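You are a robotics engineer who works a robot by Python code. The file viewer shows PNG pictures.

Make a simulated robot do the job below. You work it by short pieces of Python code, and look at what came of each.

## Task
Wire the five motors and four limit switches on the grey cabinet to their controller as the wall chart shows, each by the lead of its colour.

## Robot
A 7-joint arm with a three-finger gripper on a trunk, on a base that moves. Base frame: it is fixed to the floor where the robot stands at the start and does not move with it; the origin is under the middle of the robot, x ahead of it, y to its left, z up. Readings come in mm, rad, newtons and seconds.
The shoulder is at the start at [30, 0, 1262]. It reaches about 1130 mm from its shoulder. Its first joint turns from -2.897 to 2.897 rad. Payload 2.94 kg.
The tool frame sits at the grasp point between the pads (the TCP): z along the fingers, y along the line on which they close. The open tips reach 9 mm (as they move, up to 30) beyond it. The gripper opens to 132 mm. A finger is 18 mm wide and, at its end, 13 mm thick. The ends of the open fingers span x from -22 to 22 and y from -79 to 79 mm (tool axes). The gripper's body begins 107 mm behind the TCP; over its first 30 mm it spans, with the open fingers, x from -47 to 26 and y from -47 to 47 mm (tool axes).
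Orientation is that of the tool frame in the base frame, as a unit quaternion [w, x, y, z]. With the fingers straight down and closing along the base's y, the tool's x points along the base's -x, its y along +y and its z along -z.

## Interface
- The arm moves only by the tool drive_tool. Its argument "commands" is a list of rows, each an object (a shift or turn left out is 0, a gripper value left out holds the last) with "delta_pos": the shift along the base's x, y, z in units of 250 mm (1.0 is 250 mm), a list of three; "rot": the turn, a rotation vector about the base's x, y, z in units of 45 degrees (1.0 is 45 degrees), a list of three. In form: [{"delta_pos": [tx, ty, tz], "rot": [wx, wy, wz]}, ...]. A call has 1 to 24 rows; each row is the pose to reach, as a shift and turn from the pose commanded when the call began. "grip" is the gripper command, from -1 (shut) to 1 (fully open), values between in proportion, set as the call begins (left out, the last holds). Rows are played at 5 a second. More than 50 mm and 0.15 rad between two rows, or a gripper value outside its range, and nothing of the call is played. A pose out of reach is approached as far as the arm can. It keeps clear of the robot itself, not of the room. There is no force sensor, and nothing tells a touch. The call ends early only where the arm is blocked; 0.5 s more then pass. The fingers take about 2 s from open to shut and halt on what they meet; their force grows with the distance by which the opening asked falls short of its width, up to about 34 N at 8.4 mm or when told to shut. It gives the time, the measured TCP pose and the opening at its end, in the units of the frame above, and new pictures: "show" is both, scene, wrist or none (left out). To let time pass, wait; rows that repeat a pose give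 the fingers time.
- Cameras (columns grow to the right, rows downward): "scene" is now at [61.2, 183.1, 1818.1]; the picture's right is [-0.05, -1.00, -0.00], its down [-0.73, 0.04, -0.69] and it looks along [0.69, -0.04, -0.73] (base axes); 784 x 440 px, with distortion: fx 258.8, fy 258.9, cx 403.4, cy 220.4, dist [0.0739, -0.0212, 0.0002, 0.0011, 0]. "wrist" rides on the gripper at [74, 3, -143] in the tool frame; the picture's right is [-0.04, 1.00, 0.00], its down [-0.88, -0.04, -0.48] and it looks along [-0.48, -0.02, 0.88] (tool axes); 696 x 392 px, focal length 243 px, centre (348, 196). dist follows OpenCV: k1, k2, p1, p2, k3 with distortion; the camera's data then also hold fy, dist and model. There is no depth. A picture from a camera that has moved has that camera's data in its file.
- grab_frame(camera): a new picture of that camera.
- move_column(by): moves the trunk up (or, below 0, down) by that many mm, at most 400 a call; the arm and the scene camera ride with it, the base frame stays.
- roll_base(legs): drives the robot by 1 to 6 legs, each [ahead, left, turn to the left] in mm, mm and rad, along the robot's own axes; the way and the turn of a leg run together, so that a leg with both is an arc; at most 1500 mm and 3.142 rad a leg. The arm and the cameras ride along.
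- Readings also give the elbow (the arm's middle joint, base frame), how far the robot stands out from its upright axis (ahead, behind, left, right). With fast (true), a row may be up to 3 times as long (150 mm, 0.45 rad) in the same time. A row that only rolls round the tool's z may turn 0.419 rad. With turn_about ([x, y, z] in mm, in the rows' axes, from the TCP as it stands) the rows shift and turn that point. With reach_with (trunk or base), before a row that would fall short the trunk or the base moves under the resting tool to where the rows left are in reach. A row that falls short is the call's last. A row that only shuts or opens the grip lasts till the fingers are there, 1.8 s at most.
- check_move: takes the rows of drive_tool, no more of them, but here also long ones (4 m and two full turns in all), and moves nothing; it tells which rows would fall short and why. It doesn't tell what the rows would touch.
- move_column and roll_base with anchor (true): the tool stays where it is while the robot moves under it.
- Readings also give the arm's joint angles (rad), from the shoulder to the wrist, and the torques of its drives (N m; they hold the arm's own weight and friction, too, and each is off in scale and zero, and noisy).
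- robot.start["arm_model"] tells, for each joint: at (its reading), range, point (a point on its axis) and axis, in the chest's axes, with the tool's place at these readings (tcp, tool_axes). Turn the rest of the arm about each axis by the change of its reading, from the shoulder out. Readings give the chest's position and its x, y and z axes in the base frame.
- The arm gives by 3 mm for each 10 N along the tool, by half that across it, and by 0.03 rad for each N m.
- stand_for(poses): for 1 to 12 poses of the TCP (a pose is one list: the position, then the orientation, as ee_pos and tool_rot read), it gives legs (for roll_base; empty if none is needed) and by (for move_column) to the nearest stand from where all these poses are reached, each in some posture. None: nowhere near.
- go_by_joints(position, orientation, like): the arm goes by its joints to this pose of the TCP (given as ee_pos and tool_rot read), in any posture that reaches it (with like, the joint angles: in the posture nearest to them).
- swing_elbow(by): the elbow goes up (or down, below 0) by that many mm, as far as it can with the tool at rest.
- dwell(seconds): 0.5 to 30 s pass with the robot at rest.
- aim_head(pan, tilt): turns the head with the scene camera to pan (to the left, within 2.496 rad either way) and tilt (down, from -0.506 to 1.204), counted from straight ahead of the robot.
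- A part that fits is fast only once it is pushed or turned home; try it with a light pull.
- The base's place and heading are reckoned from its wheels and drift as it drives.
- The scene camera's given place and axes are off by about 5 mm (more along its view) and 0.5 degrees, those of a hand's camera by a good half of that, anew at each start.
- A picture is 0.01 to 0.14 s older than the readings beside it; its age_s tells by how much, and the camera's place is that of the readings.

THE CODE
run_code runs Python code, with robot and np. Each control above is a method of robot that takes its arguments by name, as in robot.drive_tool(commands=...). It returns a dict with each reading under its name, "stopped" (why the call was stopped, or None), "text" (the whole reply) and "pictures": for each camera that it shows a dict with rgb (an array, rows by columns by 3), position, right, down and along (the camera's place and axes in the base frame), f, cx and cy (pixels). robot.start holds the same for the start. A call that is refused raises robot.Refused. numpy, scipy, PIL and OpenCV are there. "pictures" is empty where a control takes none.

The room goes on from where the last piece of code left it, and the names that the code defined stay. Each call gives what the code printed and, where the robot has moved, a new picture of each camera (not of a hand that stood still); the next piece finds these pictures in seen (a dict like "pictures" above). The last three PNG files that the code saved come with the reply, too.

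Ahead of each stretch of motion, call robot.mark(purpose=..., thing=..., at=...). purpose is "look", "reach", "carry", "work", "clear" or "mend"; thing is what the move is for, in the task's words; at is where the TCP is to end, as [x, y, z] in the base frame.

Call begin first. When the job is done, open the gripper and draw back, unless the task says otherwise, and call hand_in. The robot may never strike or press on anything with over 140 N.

Request:
begin()

```text
The code runs in /workdir/runs/start0.
time: 0.0
ee_pos: [444.0, -298.6, 1042.3]
tool_rot: [-0.001, 0.0, 1.0, 0.001]
grip_width: 131.8
joint angles: [0.627, 0.199, 0.536, 1.765, 0.002, 0.641, -0.628]
joint torques: [0.57, -20.75, -21.83, -10.77, 0.03, 0.03, -0.29]
elbow: [208.4, -131.9, 1620.5]
trunk travel left (down, up): [-326.0, 214.0]
robot x, y, heading: [-2.4, -1.4, -0.002]
stands out: [511.0, 270.0, 270.0, 386.0]
chest position: [5.0, -1.4, 1261.0]
chest axes: [[1.0, 0.0, -0.0036], [0.0, 1.0, 0.0013], [0.0036, -0.0013, 1.0]]
head pan, tilt: [-0.054, 0.812]
at 0 s; pictures: scene, wrist
```

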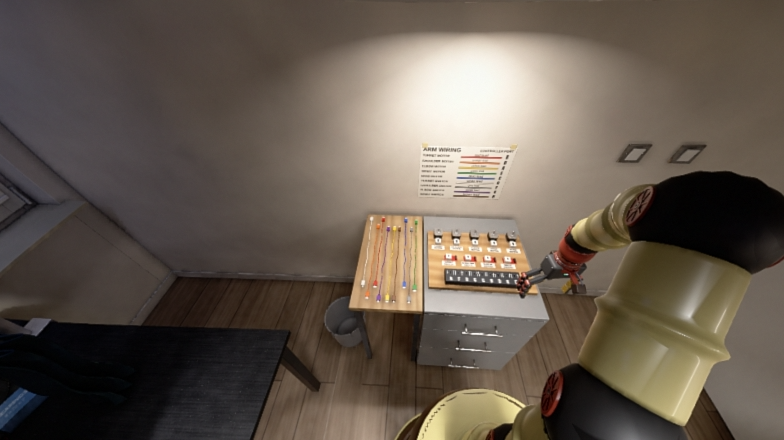

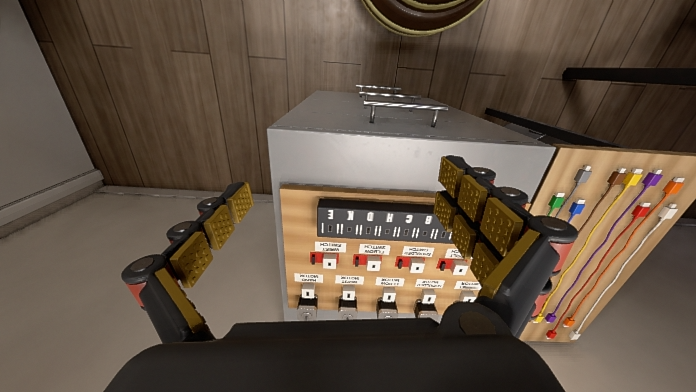

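```python
import cv2, os
from PIL import Image
print(os.getcwd())
s=robot.start
for k,v in s.items():
    if k not in('pictures','text'): print(k,v)
for c,p in s['pictures'].items():
    print(c,{k:v for k,v in p.items() if k!='rgb'})
def crop(img,box,sc,name):
    im=Image.fromarray(img).crop(box); im=im.resize((int(im.width*sc),int(im.height*sc)),Image.BICUBIC); im.save(name)
crop(s['pictures']['scene']['rgb'],(405,135,530,210),9,'a.png')
crop(s['pictures']['scene']['rgb'],(340,200,560,330),6,'b.png')
crop(s['pictures']['wrist']['rgb'],(260,130,696,350),3.2,'c.png')
```

```text
/workdir/runs/start0
stopped None
time 0.0
ee_pos [444.0, -298.6, 1042.3]
tool_rot [-0.001, 0.0, 1.0, 0.001]
grip_width 131.8
joint angles [0.627, 0.199, 0.536, 1.765, 0.002, 0.641, -0.628]
joint torques [0.57, -20.75, -21.83, -10.77, 0.03, 0.03, -0.29]
elbow [208.4, -131.9, 1620.5]
trunk travel left (down, up) [-326.0, 214.0]
robot x, y, heading [-2.4, -1.4, -0.002]
stands out [511.0, 270.0, 270.0, 386.0]
chest position [5.0, -1.4, 1261.0]
chest axes [[1.0, 0.0, -0.0036], [0.0, 1.0, 0.0013], [0.0036, -0.0013, 1.0]]
head pan, tilt [-0.054, 0.812]
arm_model {'at': [0.6271, 0.19932, 0.53512, 1.76488, 0.00192, 0.63984, -0.62849], 'range': [[-2.86234, 2.86234], [-1.46608, 2.05949], [-0.45379, 1.65806], [0.03491, 2.56563], [-2.86234, 2.86234], [-2.00713, 2.00713], [-3.00197, 3.00197]], 'point': [[26.1, 1.4, -176.8], [25.4, 1.6, 1.2], [60.5, -24.1, 220.5], [206.3, -129.9, 359.2], [297.6, -196.0, 278.8], [434.6, -294.9, 54.6], [435.0, -295.0, -15.4]], 'axis': [[0.0036, -0.0013, -1.0], [0.5868, 0.8098, 0.0011], [0.5868, 0.8098, 0.0011], [0.5868, 0.8098, 0.0011], [0.4879, -0.3525, -0.7986], [0.588, 0.8089, 0.0022], [0.0062, -0.0017, -1.0]], 'slides': [False, False, False, False, False, False, False], 'tcp':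 [436.2, -295.4, -213.4], 'tool_axes': [[-1.0, 0.0, -0.0062], [0.0001, 1.0, -0.0017], [0.0062, -0.0017, -1.0]]}
scene {'position': array([  61.2,  183.1, 1818.1]), 'right': array([-0.0541, -0.9985, -0.0011]), 'down': array([-0.7265,  0.0401, -0.6859]), 'along': array([ 0.685 , -0.0363, -0.7277]), 'f': 258.8, 'cx': 403.4, 'cy': 220.4, 'fy': 258.9, 'dist': array([ 0.0739, -0.0212,  0.0002,  0.0011,  0.    ]), 'model': 'radial', 'age_s': 0.135}
wrist {'position': array([ 369.9, -293.9, 1185.6]), 'right': array([0.043 , 0.9991, 0.0012]), 'down': array([ 0.8787, -0.0384,  0.4757]), 'along': array([ 0.4754, -0.0193, -0.8795]), 'f': 242.8, 'cx': 348.0, 'cy': 196.0, 'age_s': 0.122}
at 0 s; pictures: a.png, b.png, c.png
```

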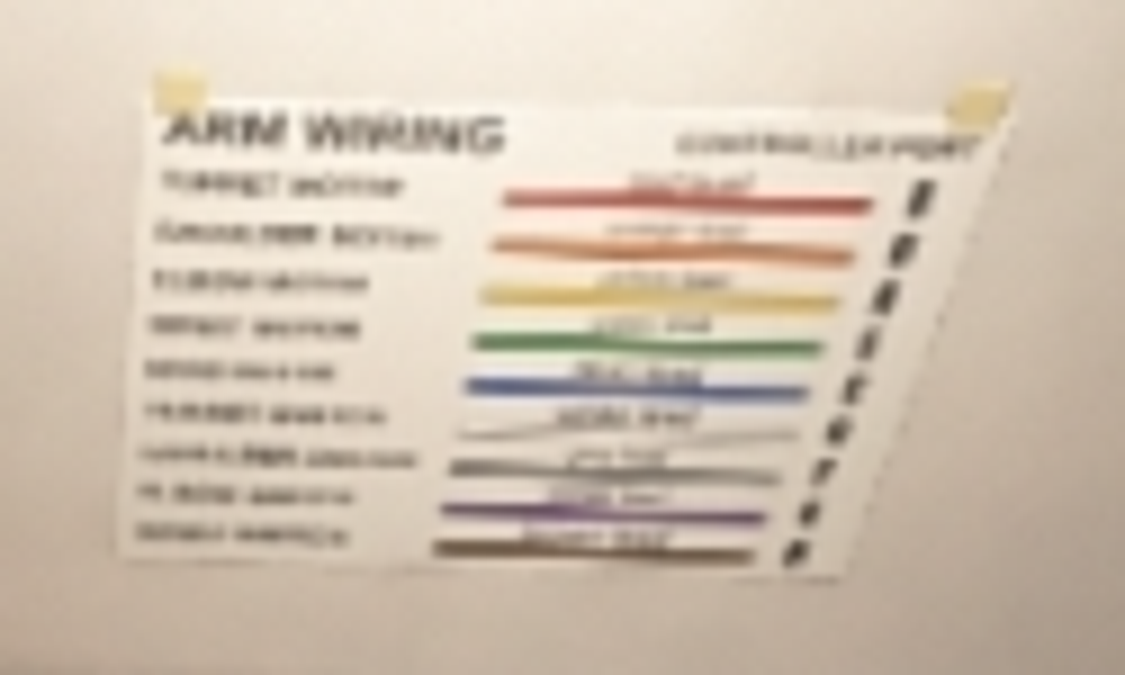

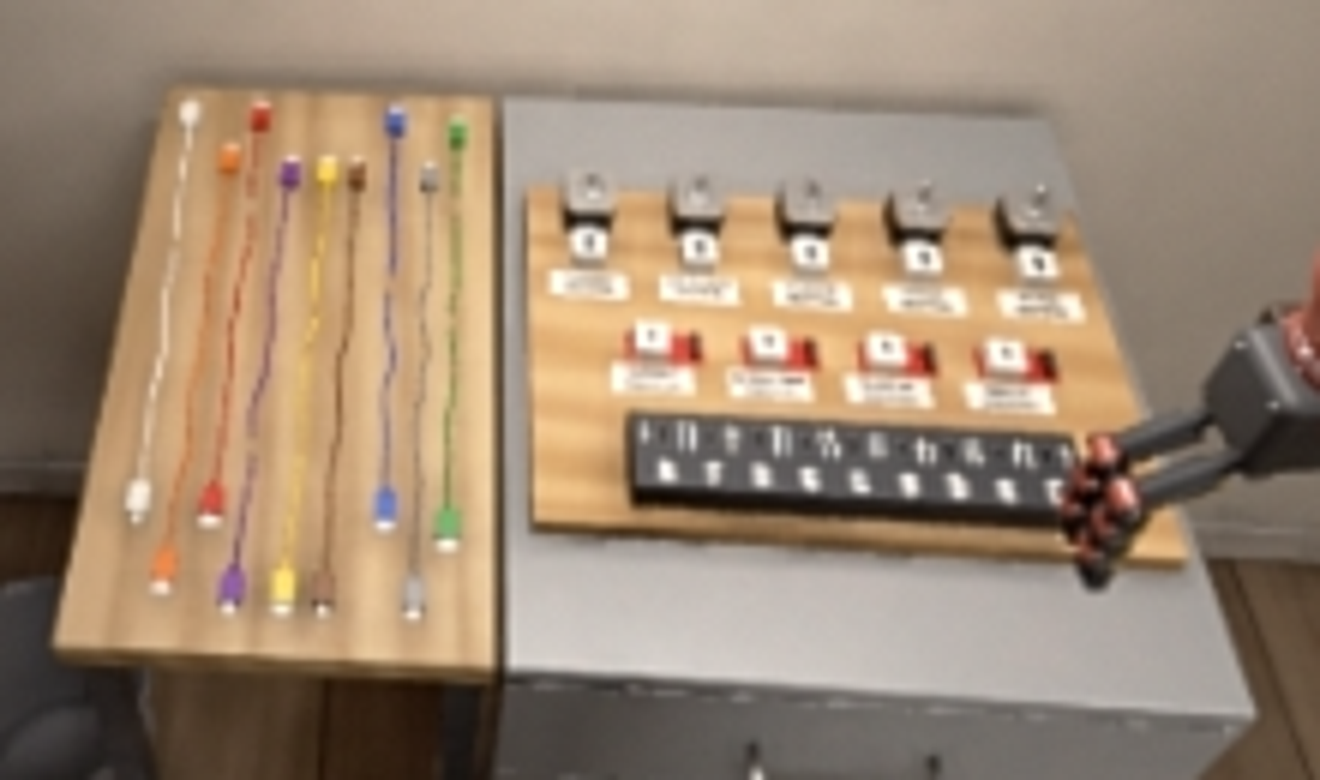

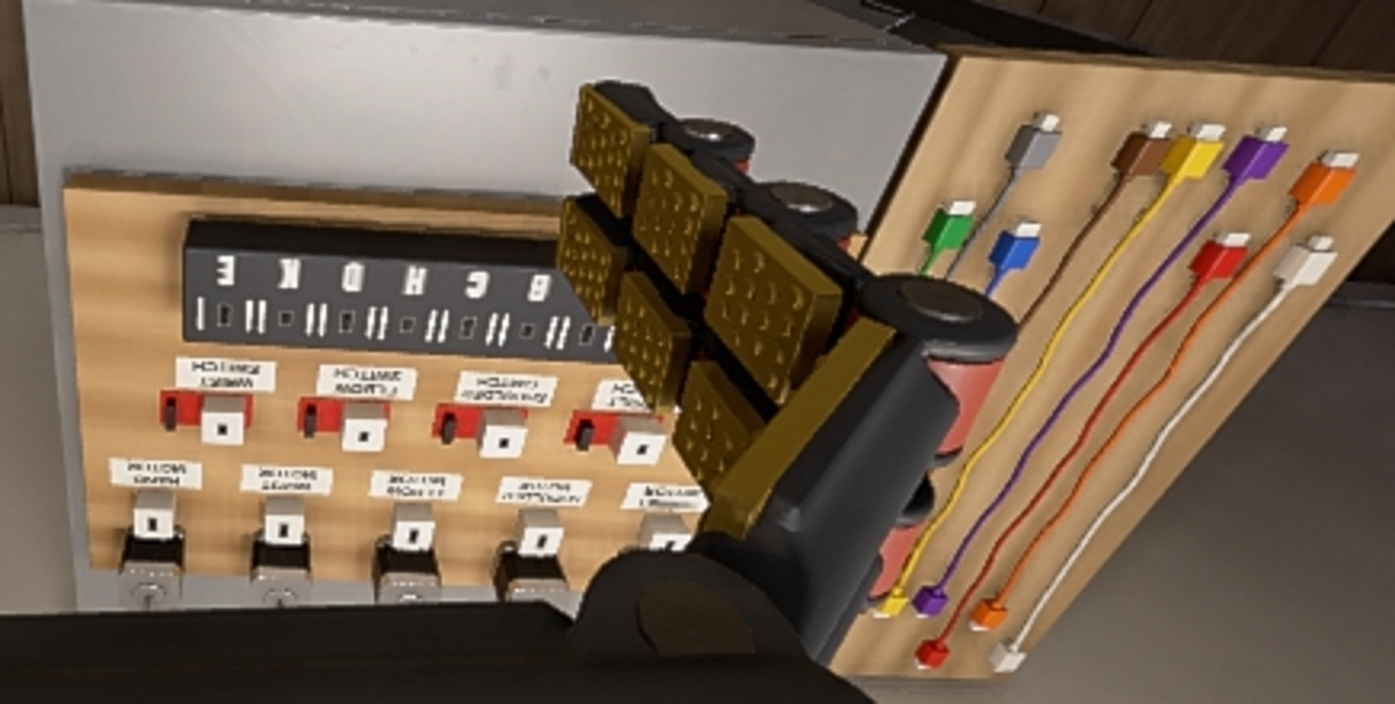

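```python
from scipy.spatial.transform import Rotation as Rot
np.set_printoptions(precision=2,suppress=True,linewidth=160)
def Kd(c):
    K=np.array([[c['f'],0,c['cx']],[0,c.get('fy',c['f']),c['cy']],[0,0,1.]])
    d=np.array(c.get('dist',np.zeros(5)),float); return K,d
def camR(c):
    M=np.array([c['right'],c['down'],c['along']],float).T
    U,_,Vt=np.linalg.svd(M); return U@Vt
def ray(c,u,v):
    K,d=Kd(c)
    p=cv2.undistortPointsIter(np.array([[[u,v]]],float),K,d,None,None,(3,100,1e-10))[0,0]
    r=camR(c)@np.array([p[0],p[1],1.]); return np.array(c['position'],float), r/np.linalg.norm(r)
def proj(c,P):
    K,d=Kd(c); P=np.atleast_2d(np.array(P,float)); Q=(P-c['position'])@camR(c)
    return cv2.projectPoints(Q,np.zeros(3),np.zeros(3),K,d)[0][:,0]
def tri(obs):
    A=np.zeros((3,3));b=np.zeros(3);rs=[]
    for c,u,v in obs:
        o,r=ray(c,u,v);M=np.eye(3)-np.outer(r,r);A+=M;b+=M@o;rs.append((o,M))
    P=np.linalg.solve(A,b); return P,np.array([np.linalg.norm(M@(P-o)) for o,M in rs])
def onz(c,u,v,z):
    o,r=ray(c,u,v); return o+r*(z-o[2])/r[2]
S0=s['pictures']['scene'];W0=s['pictures']['wrist']
sb=lambda x,y:(340+x/6-.5,200+y/6-.5)
wc=lambda x,y:(260+x/3.2-.5,130+y/3.2-.5)
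pairs={'cab FR':((1254,715),None),'cab FL':((503,672),(945,55)),'board FR':((1185,556),(66,186)),
'hand sock':((1038,263),(153,523)),'wrist m':((923,257),(283,529)),'elbow m':((810,251),(413,535)),'sh m':((699,247),(541,540)),
'wr sw':((1005,353),(222,428)),'el sw':((886,347),(363,436)),'sh sw':((768,341),(504,442)),'tu sw':((652,336),(642,449)),
'white n':((137,497),(1305,265)),'orange n':((163,566),(1322,183)),'red n':((211,498),(1218,261)),'green n':((447,524),(949,229)),'grey n':((414,590),(1033,149)),
'white f':((190,112),(1008,655)),'red f':((261,117),(932,653))}
for k,(a,b) in pairs.items():
    if b: print(k,*tri([(S0,*sb(*a)),(W0,*wc(*b))]))
print(tri([(S0,*sb(1254,715)),(W0,268,128)]))
```

```text
cab FL [522.11  75.1  760.18] [6.39 6.39]
board FR [ 600.85 -446.18  728.12] [8.96 8.96]
hand sock [ 857.81 -413.22  772.58] [2.05 2.05]
wrist m [ 861.27 -314.47  780.52] [0.41 0.41]
elbow m [ 864.2  -217.72  788.82] [1.14 1.14]
sh m [ 867.43 -123.83  794.95] [1.91 1.91]
wr sw [ 768.38 -354.67  769.82] [0.63 0.63]
el sw [ 767.6  -255.37  784.21] [1.55 1.55]
sh sw [ 770.   -159.82  793.39] [2.75 2.75]
tu sw [774.79 -67.47 799.47] [2.96 2.96]
white n [663.6  336.28 775.7 ] [6.08 6.08]
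orange n [606.2  314.04 775.29] [6.78 6.78]
red n [659.22 281.17 775.12] [6.61 6.61]
green n [629.79 106.42 772.46] [6.45 6.45]
grey n [577.18 134.05 774.83] [7.36 7.36]
white f [1064.64  311.1   774.63] [4.51 4.51]
red f [1058.65  244.95  772.81] [2.74 2.74]
(array([ 465.66, -424.81,  773.66]), array([10.49, 10.49]))
at 0 s; pictures: none, as the robot has not moved
```

```python
for uv in [(180,277),(300,280),(340,281),(560,294),(590,296)]: print('wall',onz(S0,*uv,0))
def onx(c,u,v,x):
    o,r=ray(c,u,v); return o+r*(x-o[0])/r[0]
for uv in [(421,144),(517,145),(418,196),(499,199)]: print('chart',onx(S0,*uv,1130))
for uv in [(268,128),(555,147),(696,155)]: print('edge',onz(W0,*uv,760))
for xy in [(1254,715),(503,672),(503,97),(1050,118),(55,650),(172,90),(495,97)]: print('edgeS',onz(S0,*sb(*xy),760))
def topview(c,z,x0,x1,y0,y1,sc,name=None,grid=50):
    xs=np.arange(x1,x0,-1/sc); ys=np.arange(y1,y0,-1/sc)
    X,Y=np.meshgrid(xs,ys,indexing='ij'); P=np.stack([X,Y,np.full_like(X,z)],-1).reshape(-1,3)
    Q=(P-c['position'])@camR(c); K,d=Kd(c)
    a=Q[:,0]/Q[:,2];b=Q[:,1]/Q[:,2];r2=a*a+b*b;k=1+d[0]*r2+d[1]*r2*r2+d[4]*r2**3
    u=K[0,0]*(a*k+2*d[2]*a*b+d[3]*(r2+2*a*a))+K[0,2]; v=K[1,1]*(b*k+d[2]*(r2+2*b*b)+2*d[3]*a*b)+K[1,2]
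    u[Q[:,2]<=0]=-10
    im=cv2.remap(np.ascontiguousarray(c['rgb']),u.reshape(X.shape).astype('f4'),v.reshape(X.shape).astype('f4'),cv2.INTER_CUBIC)
    if grid:
        for x in np.arange(np.ceil(x0/grid)*grid,x1,grid):
            r=int((x1-x)*sc); cv2.line(im,(0,r),(10,r),(0,255,255),1); cv2.putText(im,'%d'%x,(12,r+4),0,.4,(0,255,255),1)
        for y in np.arange(np.ceil(y0/grid)*grid,y1,grid):
            q=int((y1-y)*sc); cv2.line(im,(q,0),(q,10),(0,255,255),1); cv2.putText(im,'%d'%y,(q-12,22),0,.4,(0,255,255),1)
    if name: Image.fromarray(im).save(name)
    return im
topview(S0,770,450,1150,-520,420,1.4,'a.png');topview(W0,770,450,1150,-520,420,1.4,'b.png');
```

```text
wall [1266.86 1855.38    0.  ]
wall [1175.82  937.98    0.  ]
wall [1146.62  625.77   -0.  ]
wall [  957.55 -1029.39     0.  ]
wall [  934.69 -1235.38     0.  ]
chart [1130.     45.15 1188.76]
chart [1130.   -404.05 1163.98]
chart [1130.     45.86  873.51]
chart [1130.   -413.33  827.04]
edge [ 460.26 -435.78  760.  ]
edge [516.07  73.02 760.  ]
edge [542.52 336.46 760.  ]
edgeS [ 479.3  -426.17  760.  ]
edgeS [529.15  75.44 760.  ]
edgeS [1088.05   14.6   760.  ]
edgeS [1032.65 -487.27  760.  ]
edgeS [562.86 389.08 760.  ]
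edgeS [1114.81  329.65  760.  ]
edgeS [1088.47   22.2   760.  ]
at 0 s; pictures: a.png, b.png
```

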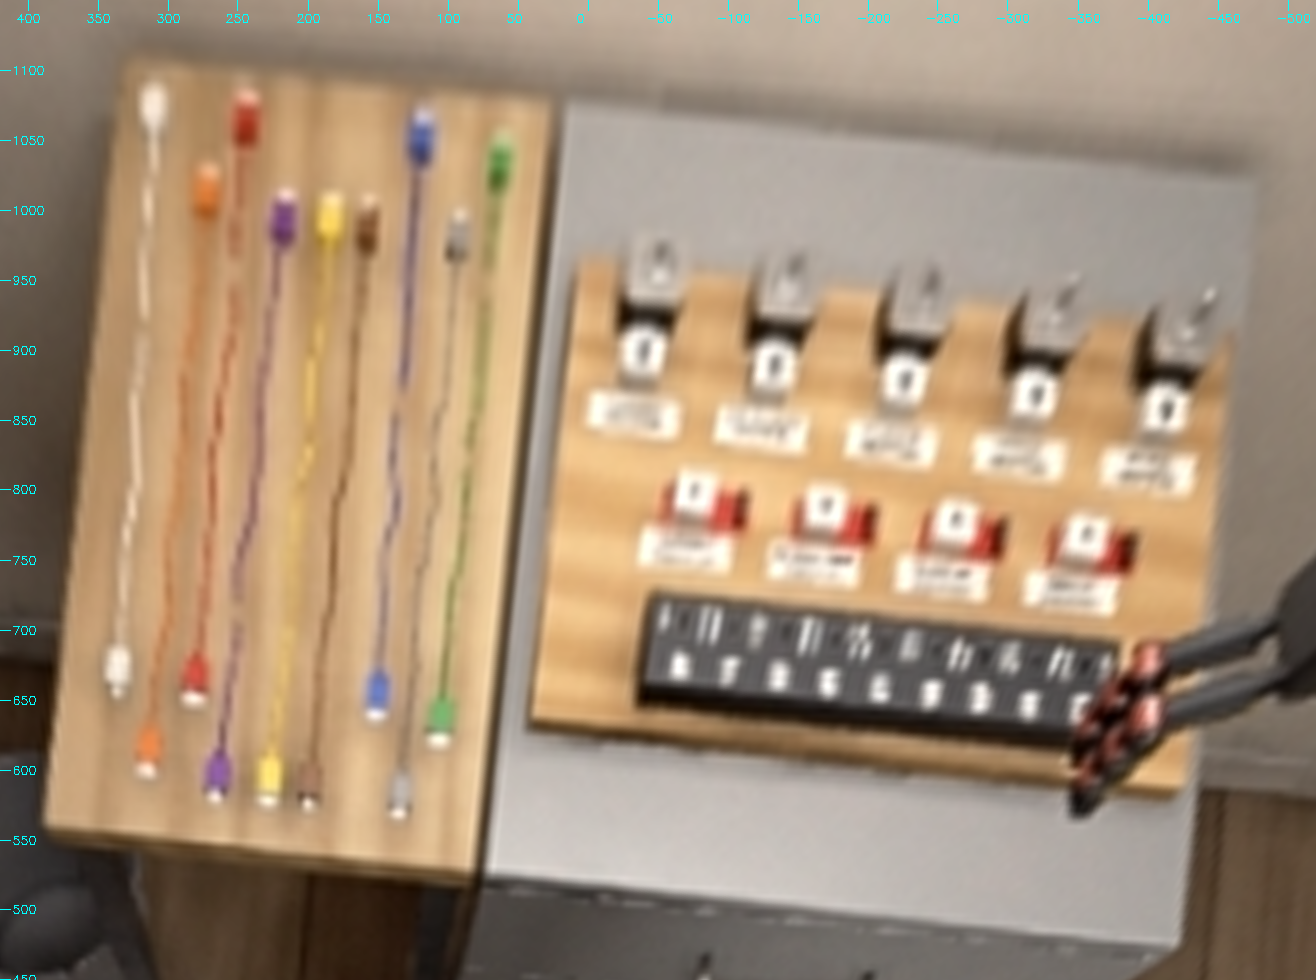

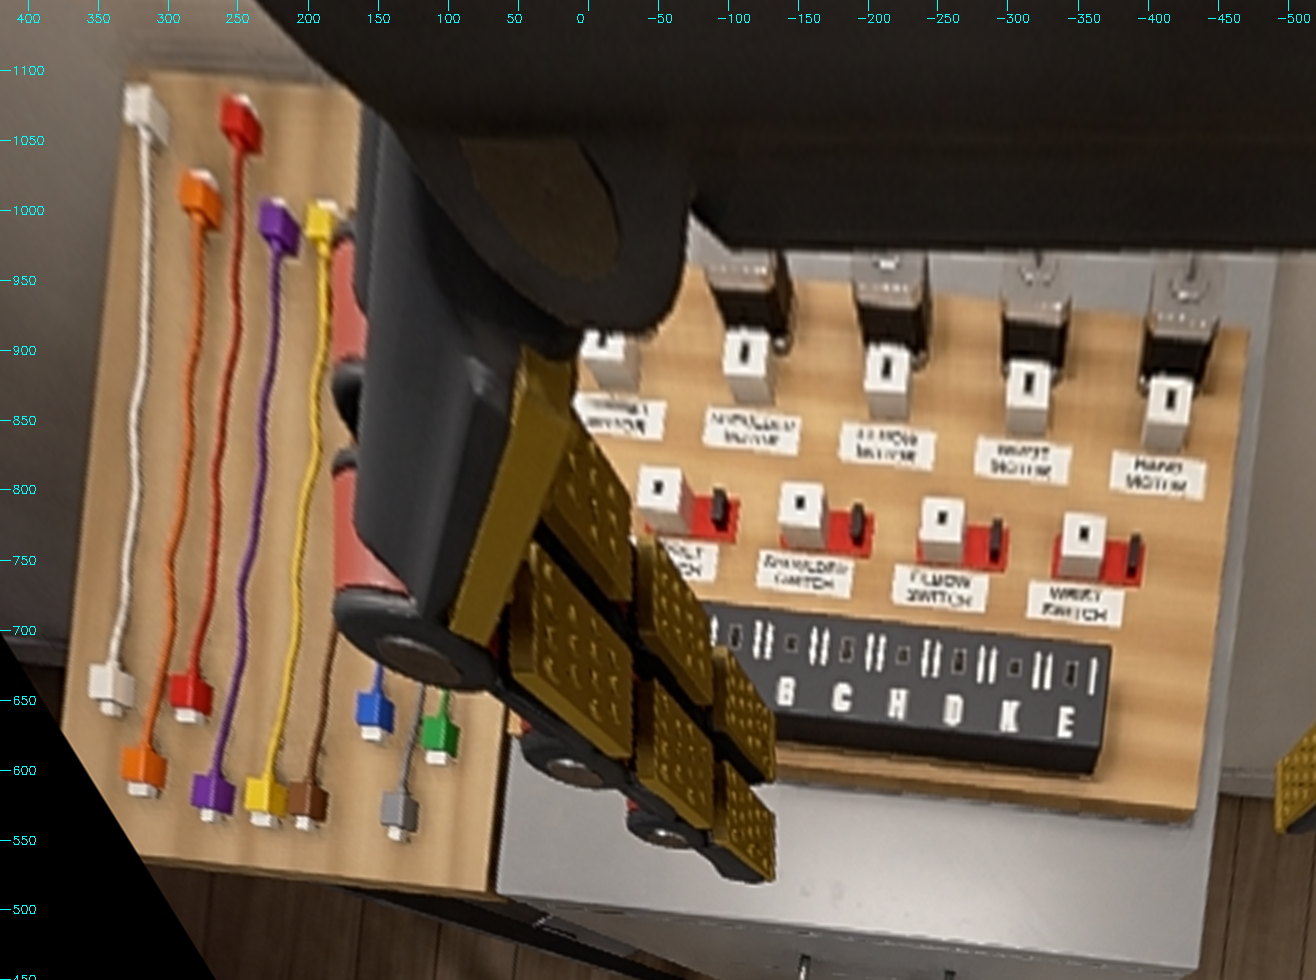

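```python
AM=s['arm_model']; q0=np.array(AM['at']); RNG=np.array(AM['range']); JP=np.array(AM['point']); JA=np.array(AM['axis']); JA/=np.linalg.norm(JA,axis=1)[:,None]
T0=np.array(AM['tcp']); R0=np.array(AM['tool_axes']).T; U,_,Vt=np.linalg.svd(R0);R0=U@Vt
def fk(q,chest,Cx=np.eye(3),pts=False):
    R=np.eye(3);t=np.zeros(3);P=[]
    for i in range(7):
        P.append(R@JP[i]+t)
        Ri=Rot.from_rotvec(JA[i]*(q[i]-q0[i])).as_matrix(); t=t+R@(JP[i]-Ri@JP[i]); R=R@Ri
    p=Cx@(R@T0+t)+chest; Rr=Cx@R@R0
    if pts: return p,Rr,np.array(P)@Cx.T+chest
    return p,Rr
def q2R(q): return Rot.from_quat([q[1],q[2],q[3],q[0]]).as_matrix()
def R2q(R): x=Rot.from_matrix(R).as_quat(); return [float(x[3]),float(x[0]),float(x[1]),float(x[2])]
print(fk(s['joint angles'],np.array(s['chest position']),np.array(s['chest axes']).T))
YAW=np.radians(-6.0); ex=np.array([np.cos(YAW),np.sin(YAW),0]); ey=np.array([-np.sin(YAW),np.cos(YAW),0]); ez=np.array([0,0,1.])
def mkR(x,z):
    z=np.array(z,float);z/=np.linalg.norm(z);x=np.array(x,float);x=x-z*(x@z);x/=np.linalg.norm(x);return np.array([x,np.cross(z,x),z]).T
def Rpick(d,al): # plug tip direction d; camera on the cable side
    al=np.radians(al); return mkR(-np.array(d),np.sin(al)*np.array(d)-np.cos(al)*ez)
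def Rins(side,al): # fingers point toward side*ey
    al=np.radians(al); return mkR(ez,side*ey*np.cos(al)-ez*np.sin(al))
poses=[(np.array([1070,310,790]),Rpick(ex,35)),(np.array([580,135,790]),Rpick(-ex,35)),(np.array([660,335,790]),Rpick(-ex,35)),
(np.array([860,-415,830]),Rins(1,35)),(np.array([860,-415,830]),Rins(-1,35)),(np.array([900,-30,830]),Rins(1,35)),(np.array([900,-30,830]),Rins(-1,35)),(np.array([670,-340,830]),Rins(1,35)),(np.array([700,-50,830]),Rins(-1,35))]
for p,R in poses:
    r=robot.stand_for(poses=[list(map(float,p))+R2q(R)]); print(p,{k:v for k,v in r.items() if k in('legs','by')})
r=robot.stand_for(poses=[list(map(float,p))+R2q(R) for p,R in poses]); print(r['text'])
```

```text
(array([ 439.91, -296.06, 1045.37]), array([[-1.,  0.,  0.],
       [ 0.,  1.,  0.],
       [-0.,  0., -1.]]))
[1070  310  790] {'legs': [[225.0, 225.0, 0.0]], 'by': -100.0}
[580 135 790] {'legs': [[75.0, 0.0, 0.0]], 'by': 0.0}
[660 335 790] {'legs': [[150.0, 75.0, 0.0]], 'by': -100.0}
[ 860 -415  830] {'legs': [[150.0, -450.0, 0.0]], 'by': -200.0}
[ 860 -415  830] {'legs': [[150.0, -75.0, 0.0]], 'by': -200.0}
[900 -30 830] {'legs': [[150.0, -75.0, 0.0]], 'by': -200.0}
[900 -30 830] {'legs': [[225.0, 150.0, 0.0]], 'by': -100.0}
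[ 670 -340  830] {'legs': [[150.0, -75.0, 0.0]], 'by': -100.0}
[700 -50 830] {'legs': [[75.0, 75.0, 0.0]], 'by': 0.0}
legs: None
by: None
at 0 s; pictures: scene, wrist
```

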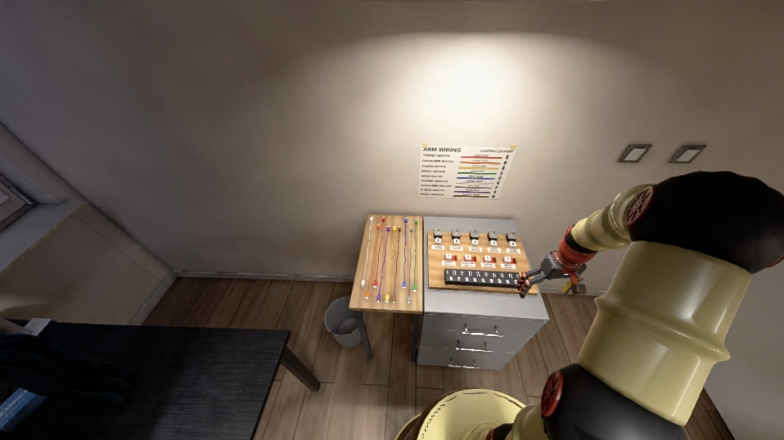

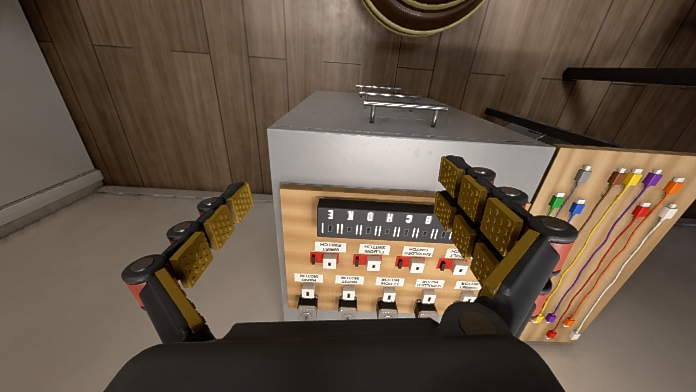

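```python
LOG=[]; PICS={'S0':S0,'W0':W0}
def st(r):
    global last
    last=r
    print('t',r['time'],'pos',r['ee_pos'],'rot',r['tool_rot'],'grip',r['grip_width'],'stopped',r['stopped'])
    print('  q',r['joint angles'],'chest',r['chest position'],'base',r['robot x, y, heading'])
    return r
robot.mark(purpose='reach',thing='the leads and the controller',at=[624,-298,942])
r=st(robot.roll_base(legs=[[180,0,0]])); PICS['S1']=r['pictures']['scene']
PICS['W1']=robot.grab_frame(camera='wrist')['pictures']['wrist']; W1r=r
r=st(robot.move_column(by=-120))
PICS['W2']=robot.grab_frame(camera='wrist')['pictures']['wrist'];PICS['S2']=robot.grab_frame(camera='scene')['pictures']['scene']; W2r=r
print(r['text'])
crop(PICS['W1']['rgb'],(0,0,696,392),2,'a.png');crop(PICS['W2']['rgb'],(0,0,696,392),2,'b.png')
```

```text
t 2.2 pos [626.9, -297.2, 1044.6] rot [0.0, 0.001, 1.0, 0.001] grip 131.8 stopped None
  q [0.628, 0.197, 0.536, 1.766, 0.003, 0.642, -0.63] chest [188.2, 0.9, 1260.2] base [189.0, 1.4, -0.003]
t 4.2 pos [628.6, -296.5, 923.6] rot [-0.001, 0.001, 1.0, 0.001] grip 131.8 stopped None
  q [0.627, 0.197, 0.541, 1.759, 0.002, 0.642, -0.628] chest [188.9, -1.6, 1141.9] base [188.6, 1.4, -0.003]
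time: 4.2
ee_pos: [628.6, -296.5, 923.6]
tool_rot: [-0.001, 0.001, 1.0, 0.001]
grip_width: 131.8
joint angles: [0.627, 0.197, 0.541, 1.759, 0.002, 0.642, -0.628]
joint torques: [0.64, -20.84, -21.17, -11.09, -0.01, -0.03, -0.13]
elbow: [396.7, -132.4, 1497.8]
trunk travel left (down, up): [-206.0, 334.0]
robot x, y, heading: [188.6, 1.4, -0.003]
stands out: [511.0, 284.0, 270.0, 386.0]
chest position: [188.9, -1.6, 1141.9]
chest axes: [[1.0, -0.001, -0.0035], [0.001, 1.0, 0.0012], [0.0035, -0.0012, 1.0]]
head pan, tilt: [-0.054, 0.812]
at 4 s; pictures: scene, wrist, a.png, b.png
```

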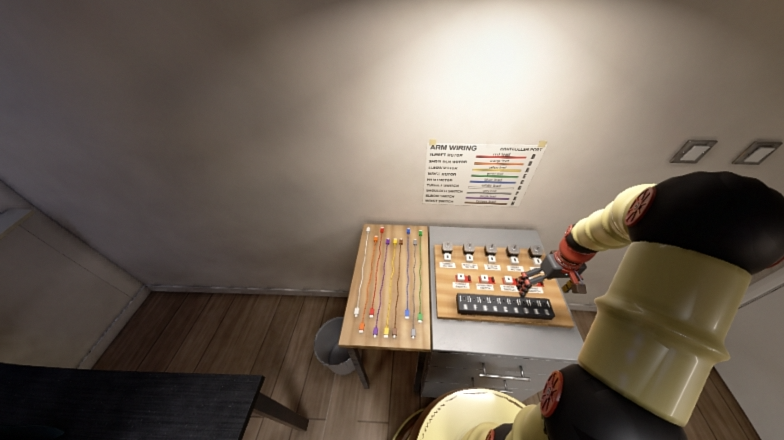

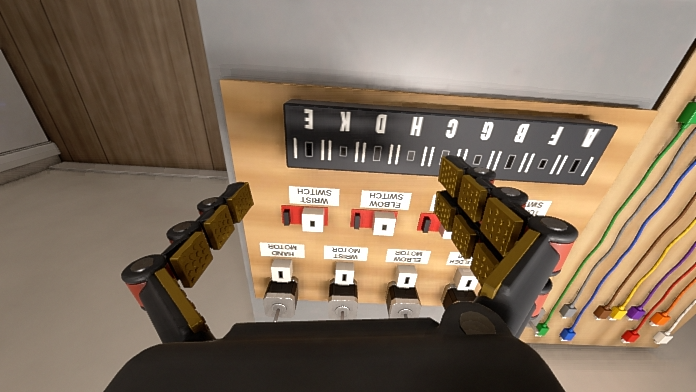

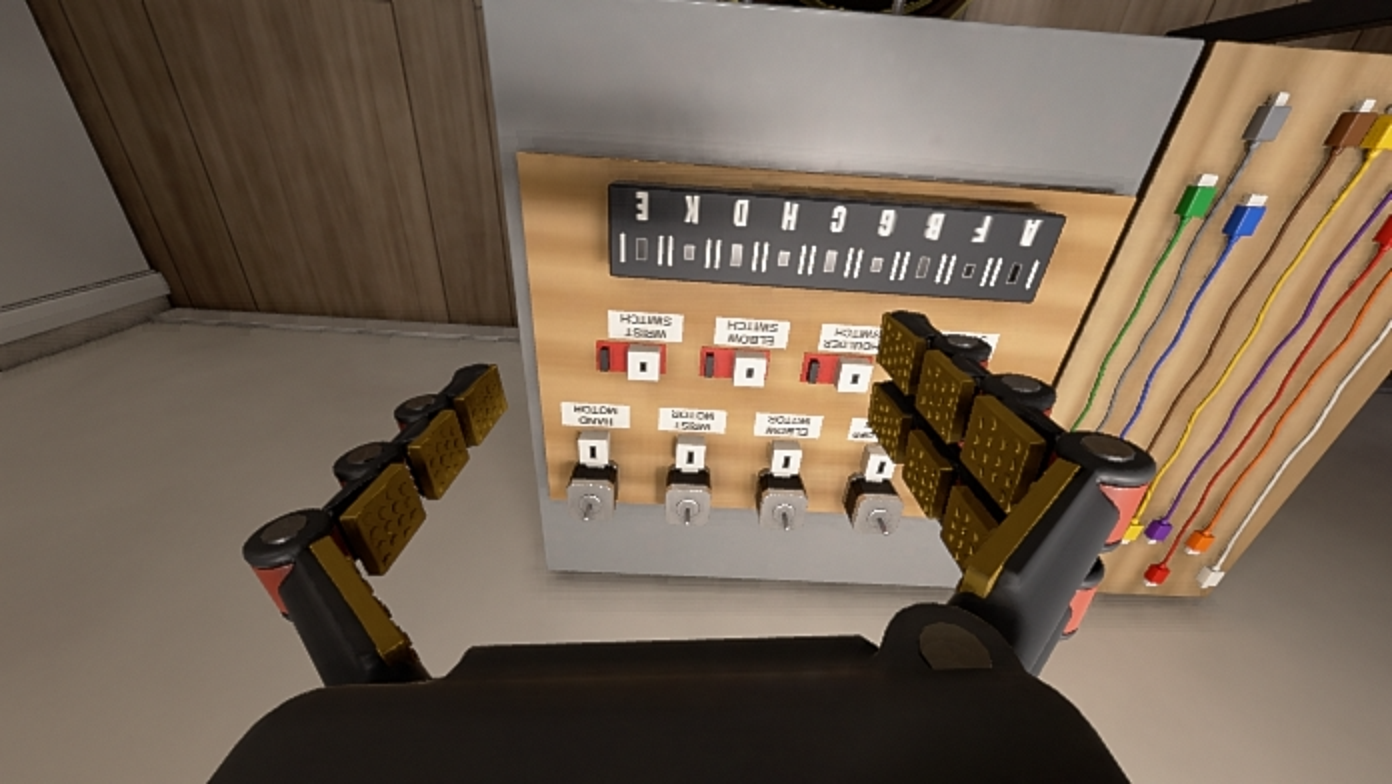

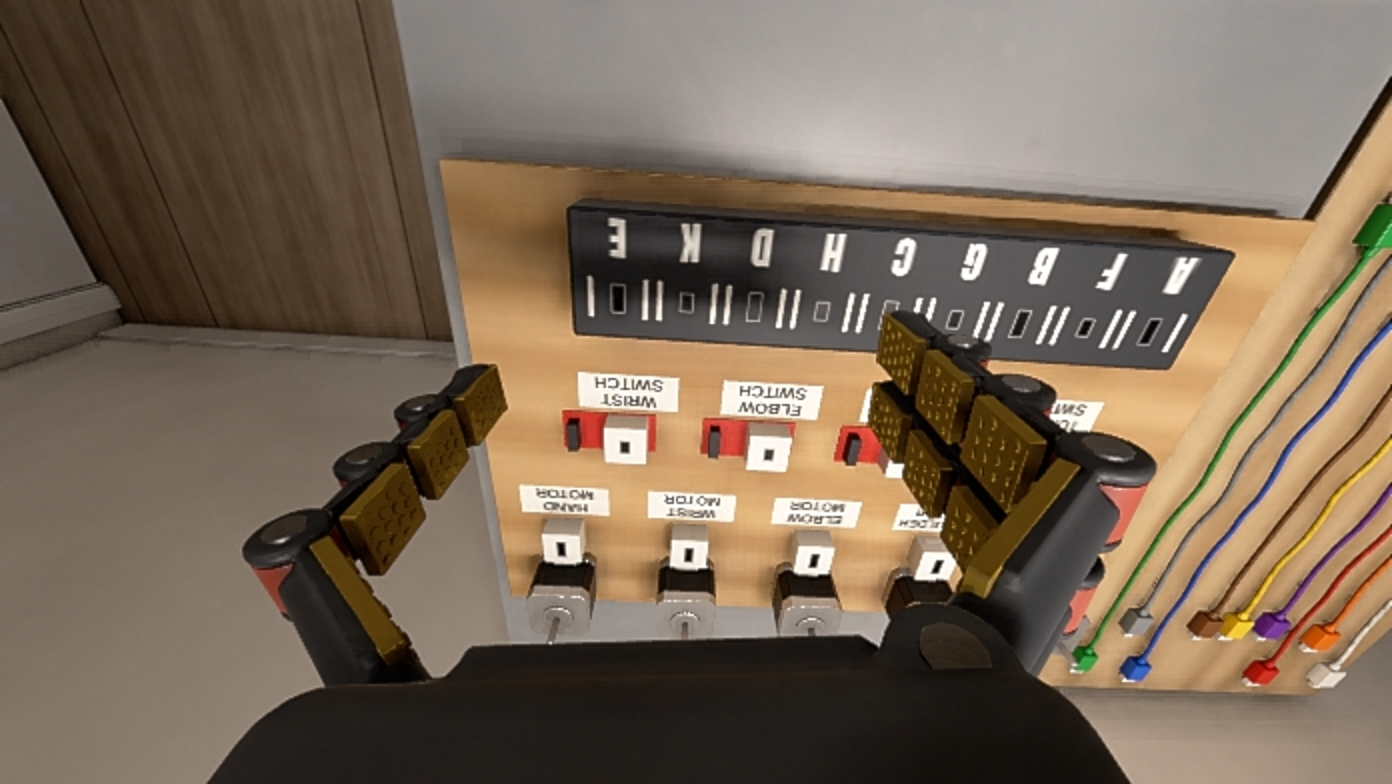

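```python
S2=PICS['S2'];print(S2['position'])
def headcam(pan,tilt,pos):
    a=np.array([np.cos(pan)*np.cos(tilt),np.sin(pan)*np.cos(tilt),-np.sin(tilt)]); rt=np.array([np.sin(pan),-np.cos(pan),0]); c=dict(S2); c.update(position=pos,along=a,right=rt,down=np.cross(a,rt)); return c
def onwall(c,u,v):
    o,r=ray(c,u,v); p0=np.array([1075,0,0]); return o+r*((p0-o)@ex)/(r@ex)
a=onwall(S2,534,156);b=onwall(S2,513,203);print(a,b)
for pan in(0.3,0.4,0.5):
  for tilt in (0.3,0.5,0.7,0.9):
    c=headcam(pan,tilt,S2['position']);p=proj(c,[a,b,b+[0,20,0]]);print(pan,tilt,p[0],p[1],np.linalg.norm(p[0]-p[1])/8,np.linalg.norm(p[2]-p[1]))
crop(S2['rgb'],(415,135,555,215),9,'a.png')
```

```text
[ 245.2  184.6 1699.3]
[1040.35 -329.69 1165.01] [1040.63 -326.97  935.01]
0.3 0.3 [673.5  343.39] [650.11 407.83] 8.568316381008016 8.763607727322382
0.3 0.5 [653.99 281.67] [621.68 334.63] 7.754712058345594 7.555885906086817
0.3 0.7 [647.09 226.2 ] [606.74 274.46] 7.86321785594905 6.8009231778508825
0.3 0.9 [651.51 171.33] [602.13 219.95] 8.662856863607292 6.4199336076202185
0.4 0.3 [728.57 366.94] [697.12 435.54] 9.433651210131355 10.354597494301478
0.4 0.5 [701.49 301.75] [660.07 356.73] 8.604849188918545 8.894692091581561
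0.4 0.7 [689.2  244.47] [639.   293.08] 8.735090630709331 7.802692991333082
0.4 0.9 [689.98 189.49] [630.33 237.06] 9.537055328664275 7.151442054973219
0.5 0.3 [791.27 395.95] [749.4  468.63] 10.484682865065494 11.546230506482235
0.5 0.5 [756.54 327.5 ] [703.77 384.42] 9.701598502315406 10.479314784911478
0.5 0.7 [736.94 267.69] [674.79 316.11] 9.848580683083048 9.034508219549894
0.5 0.9 [732.01 212.05] [660.44 257.7 ] 10.610841897074627 8.031520429735627
at 4 s; pictures: a.png
```

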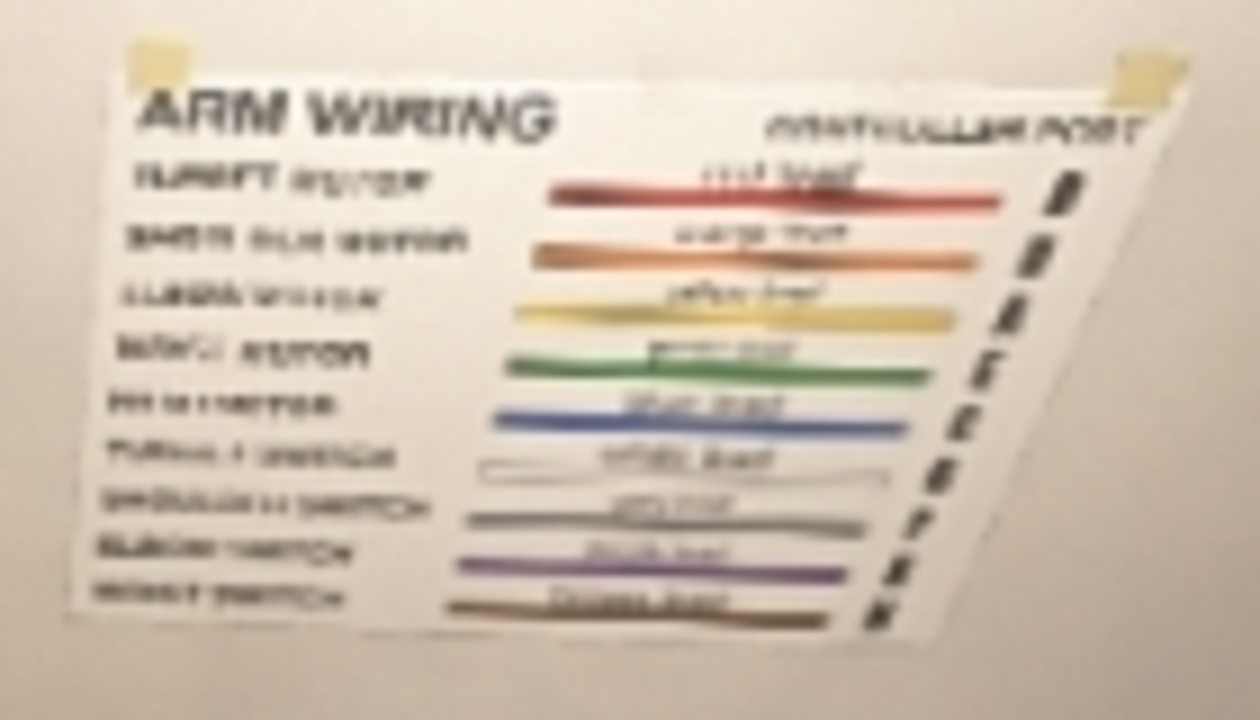

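```python
robot.mark(purpose='look',thing='the wall chart',at=last['ee_pos'])
r=robot.aim_head(pan=0.5,tilt=0.55); S3=PICS['S3']=r['pictures']['scene']; print(S3['position'])
def wallview(c,name,sc=2.6):
    p0=np.array([1075,0,0]); us=np.arange(80,-420,-1/sc); zs=np.arange(1240,880,-1/sc)
    Z,Uu=np.meshgrid(zs,us,indexing='ij'); P=p0+Uu[...,None]*ey+Z[...,None]*ez
    p=proj(c,P.reshape(-1,3)).reshape(*Z.shape,2).astype('f4')
    im=cv2.remap(np.ascontiguousarray(c['rgb']),p[...,0],p[...,1],cv2.INTER_LANCZOS4); Image.fromarray(im).save(name); return im
wallview(S3,'a.png');
```

```text
[ 245.   235.  1722.7]
at 6 s; pictures: scene, wrist, a.png
```

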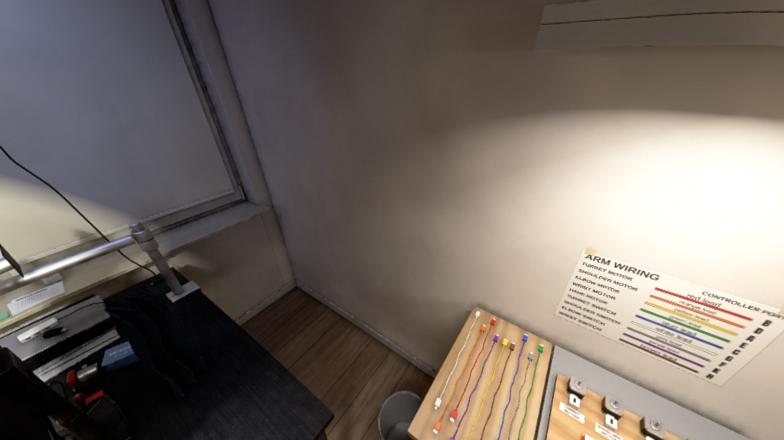

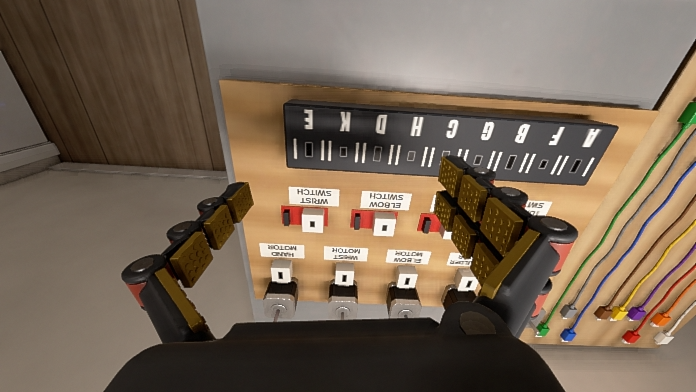

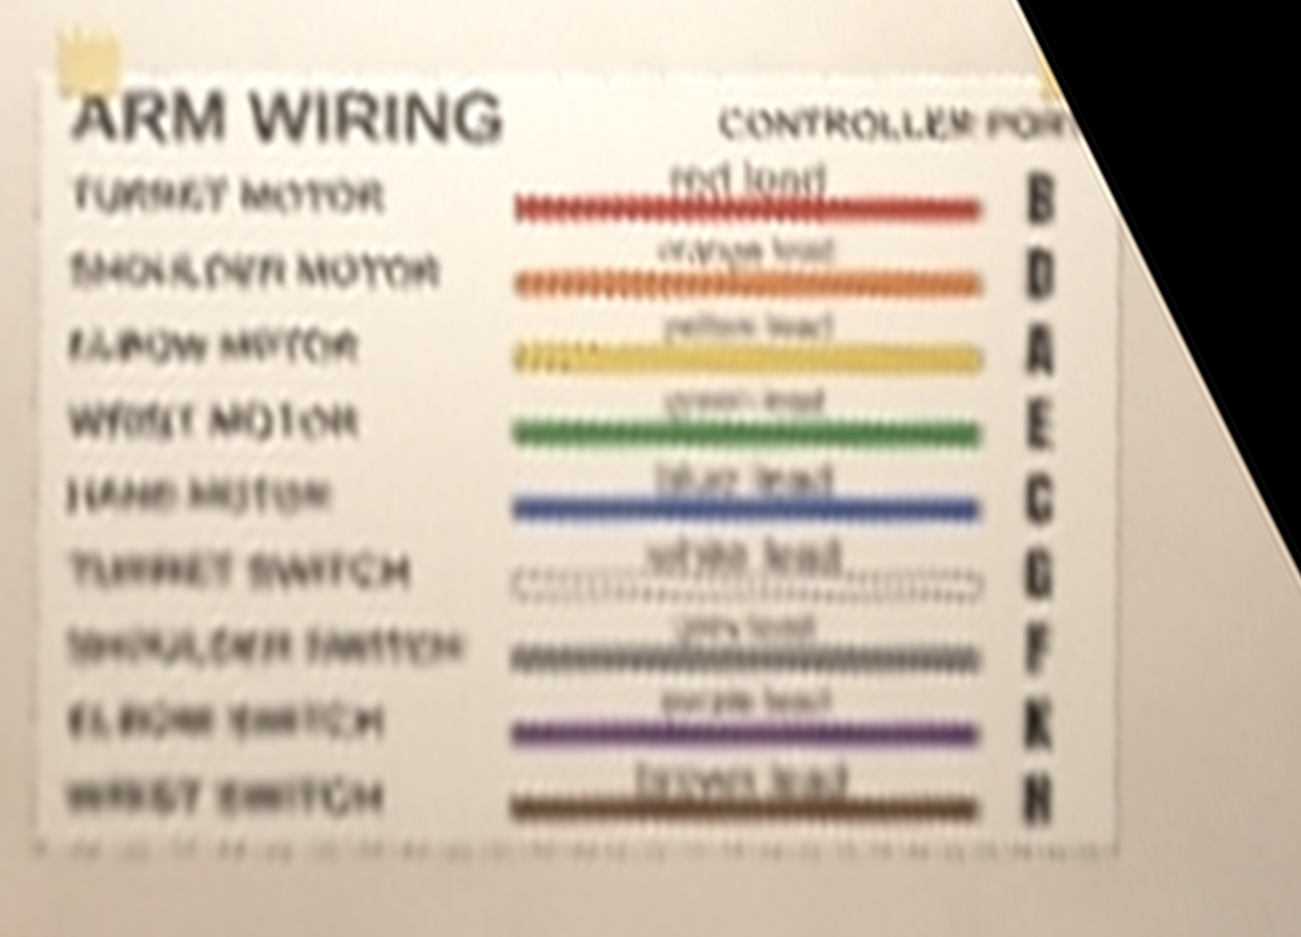

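```python
def grab(cam,n=6):
    ps=[robot.grab_frame(camera=cam) for i in range(n)]
    c=dict(ps[-1]['pictures'][cam]); c['rgb']=np.mean([p['pictures'][cam]['rgb'].astype('f4') for p in ps],0).round().astype('u1')
    c['reply']={k:v for k,v in ps[-1].items() if k not in('pictures','text')}
    return c
S3=PICS['S3']=grab('scene'); W2=PICS['W2']=grab('wrist'); print(W2['reply'])
im=wallview(S3,'a.png'); crop(im,(900,140,1150,850),1.4,'a.png')
crop(W2['rgb'],(270,90,460,330),5,'b.png')
crop(PICS['W1']['rgb'],(560,30,696,140),9,'c.png')
```

```text
{'stopped': None, 'taken': ''}
at 6 s; pictures: a.png, b.png, c.png
```

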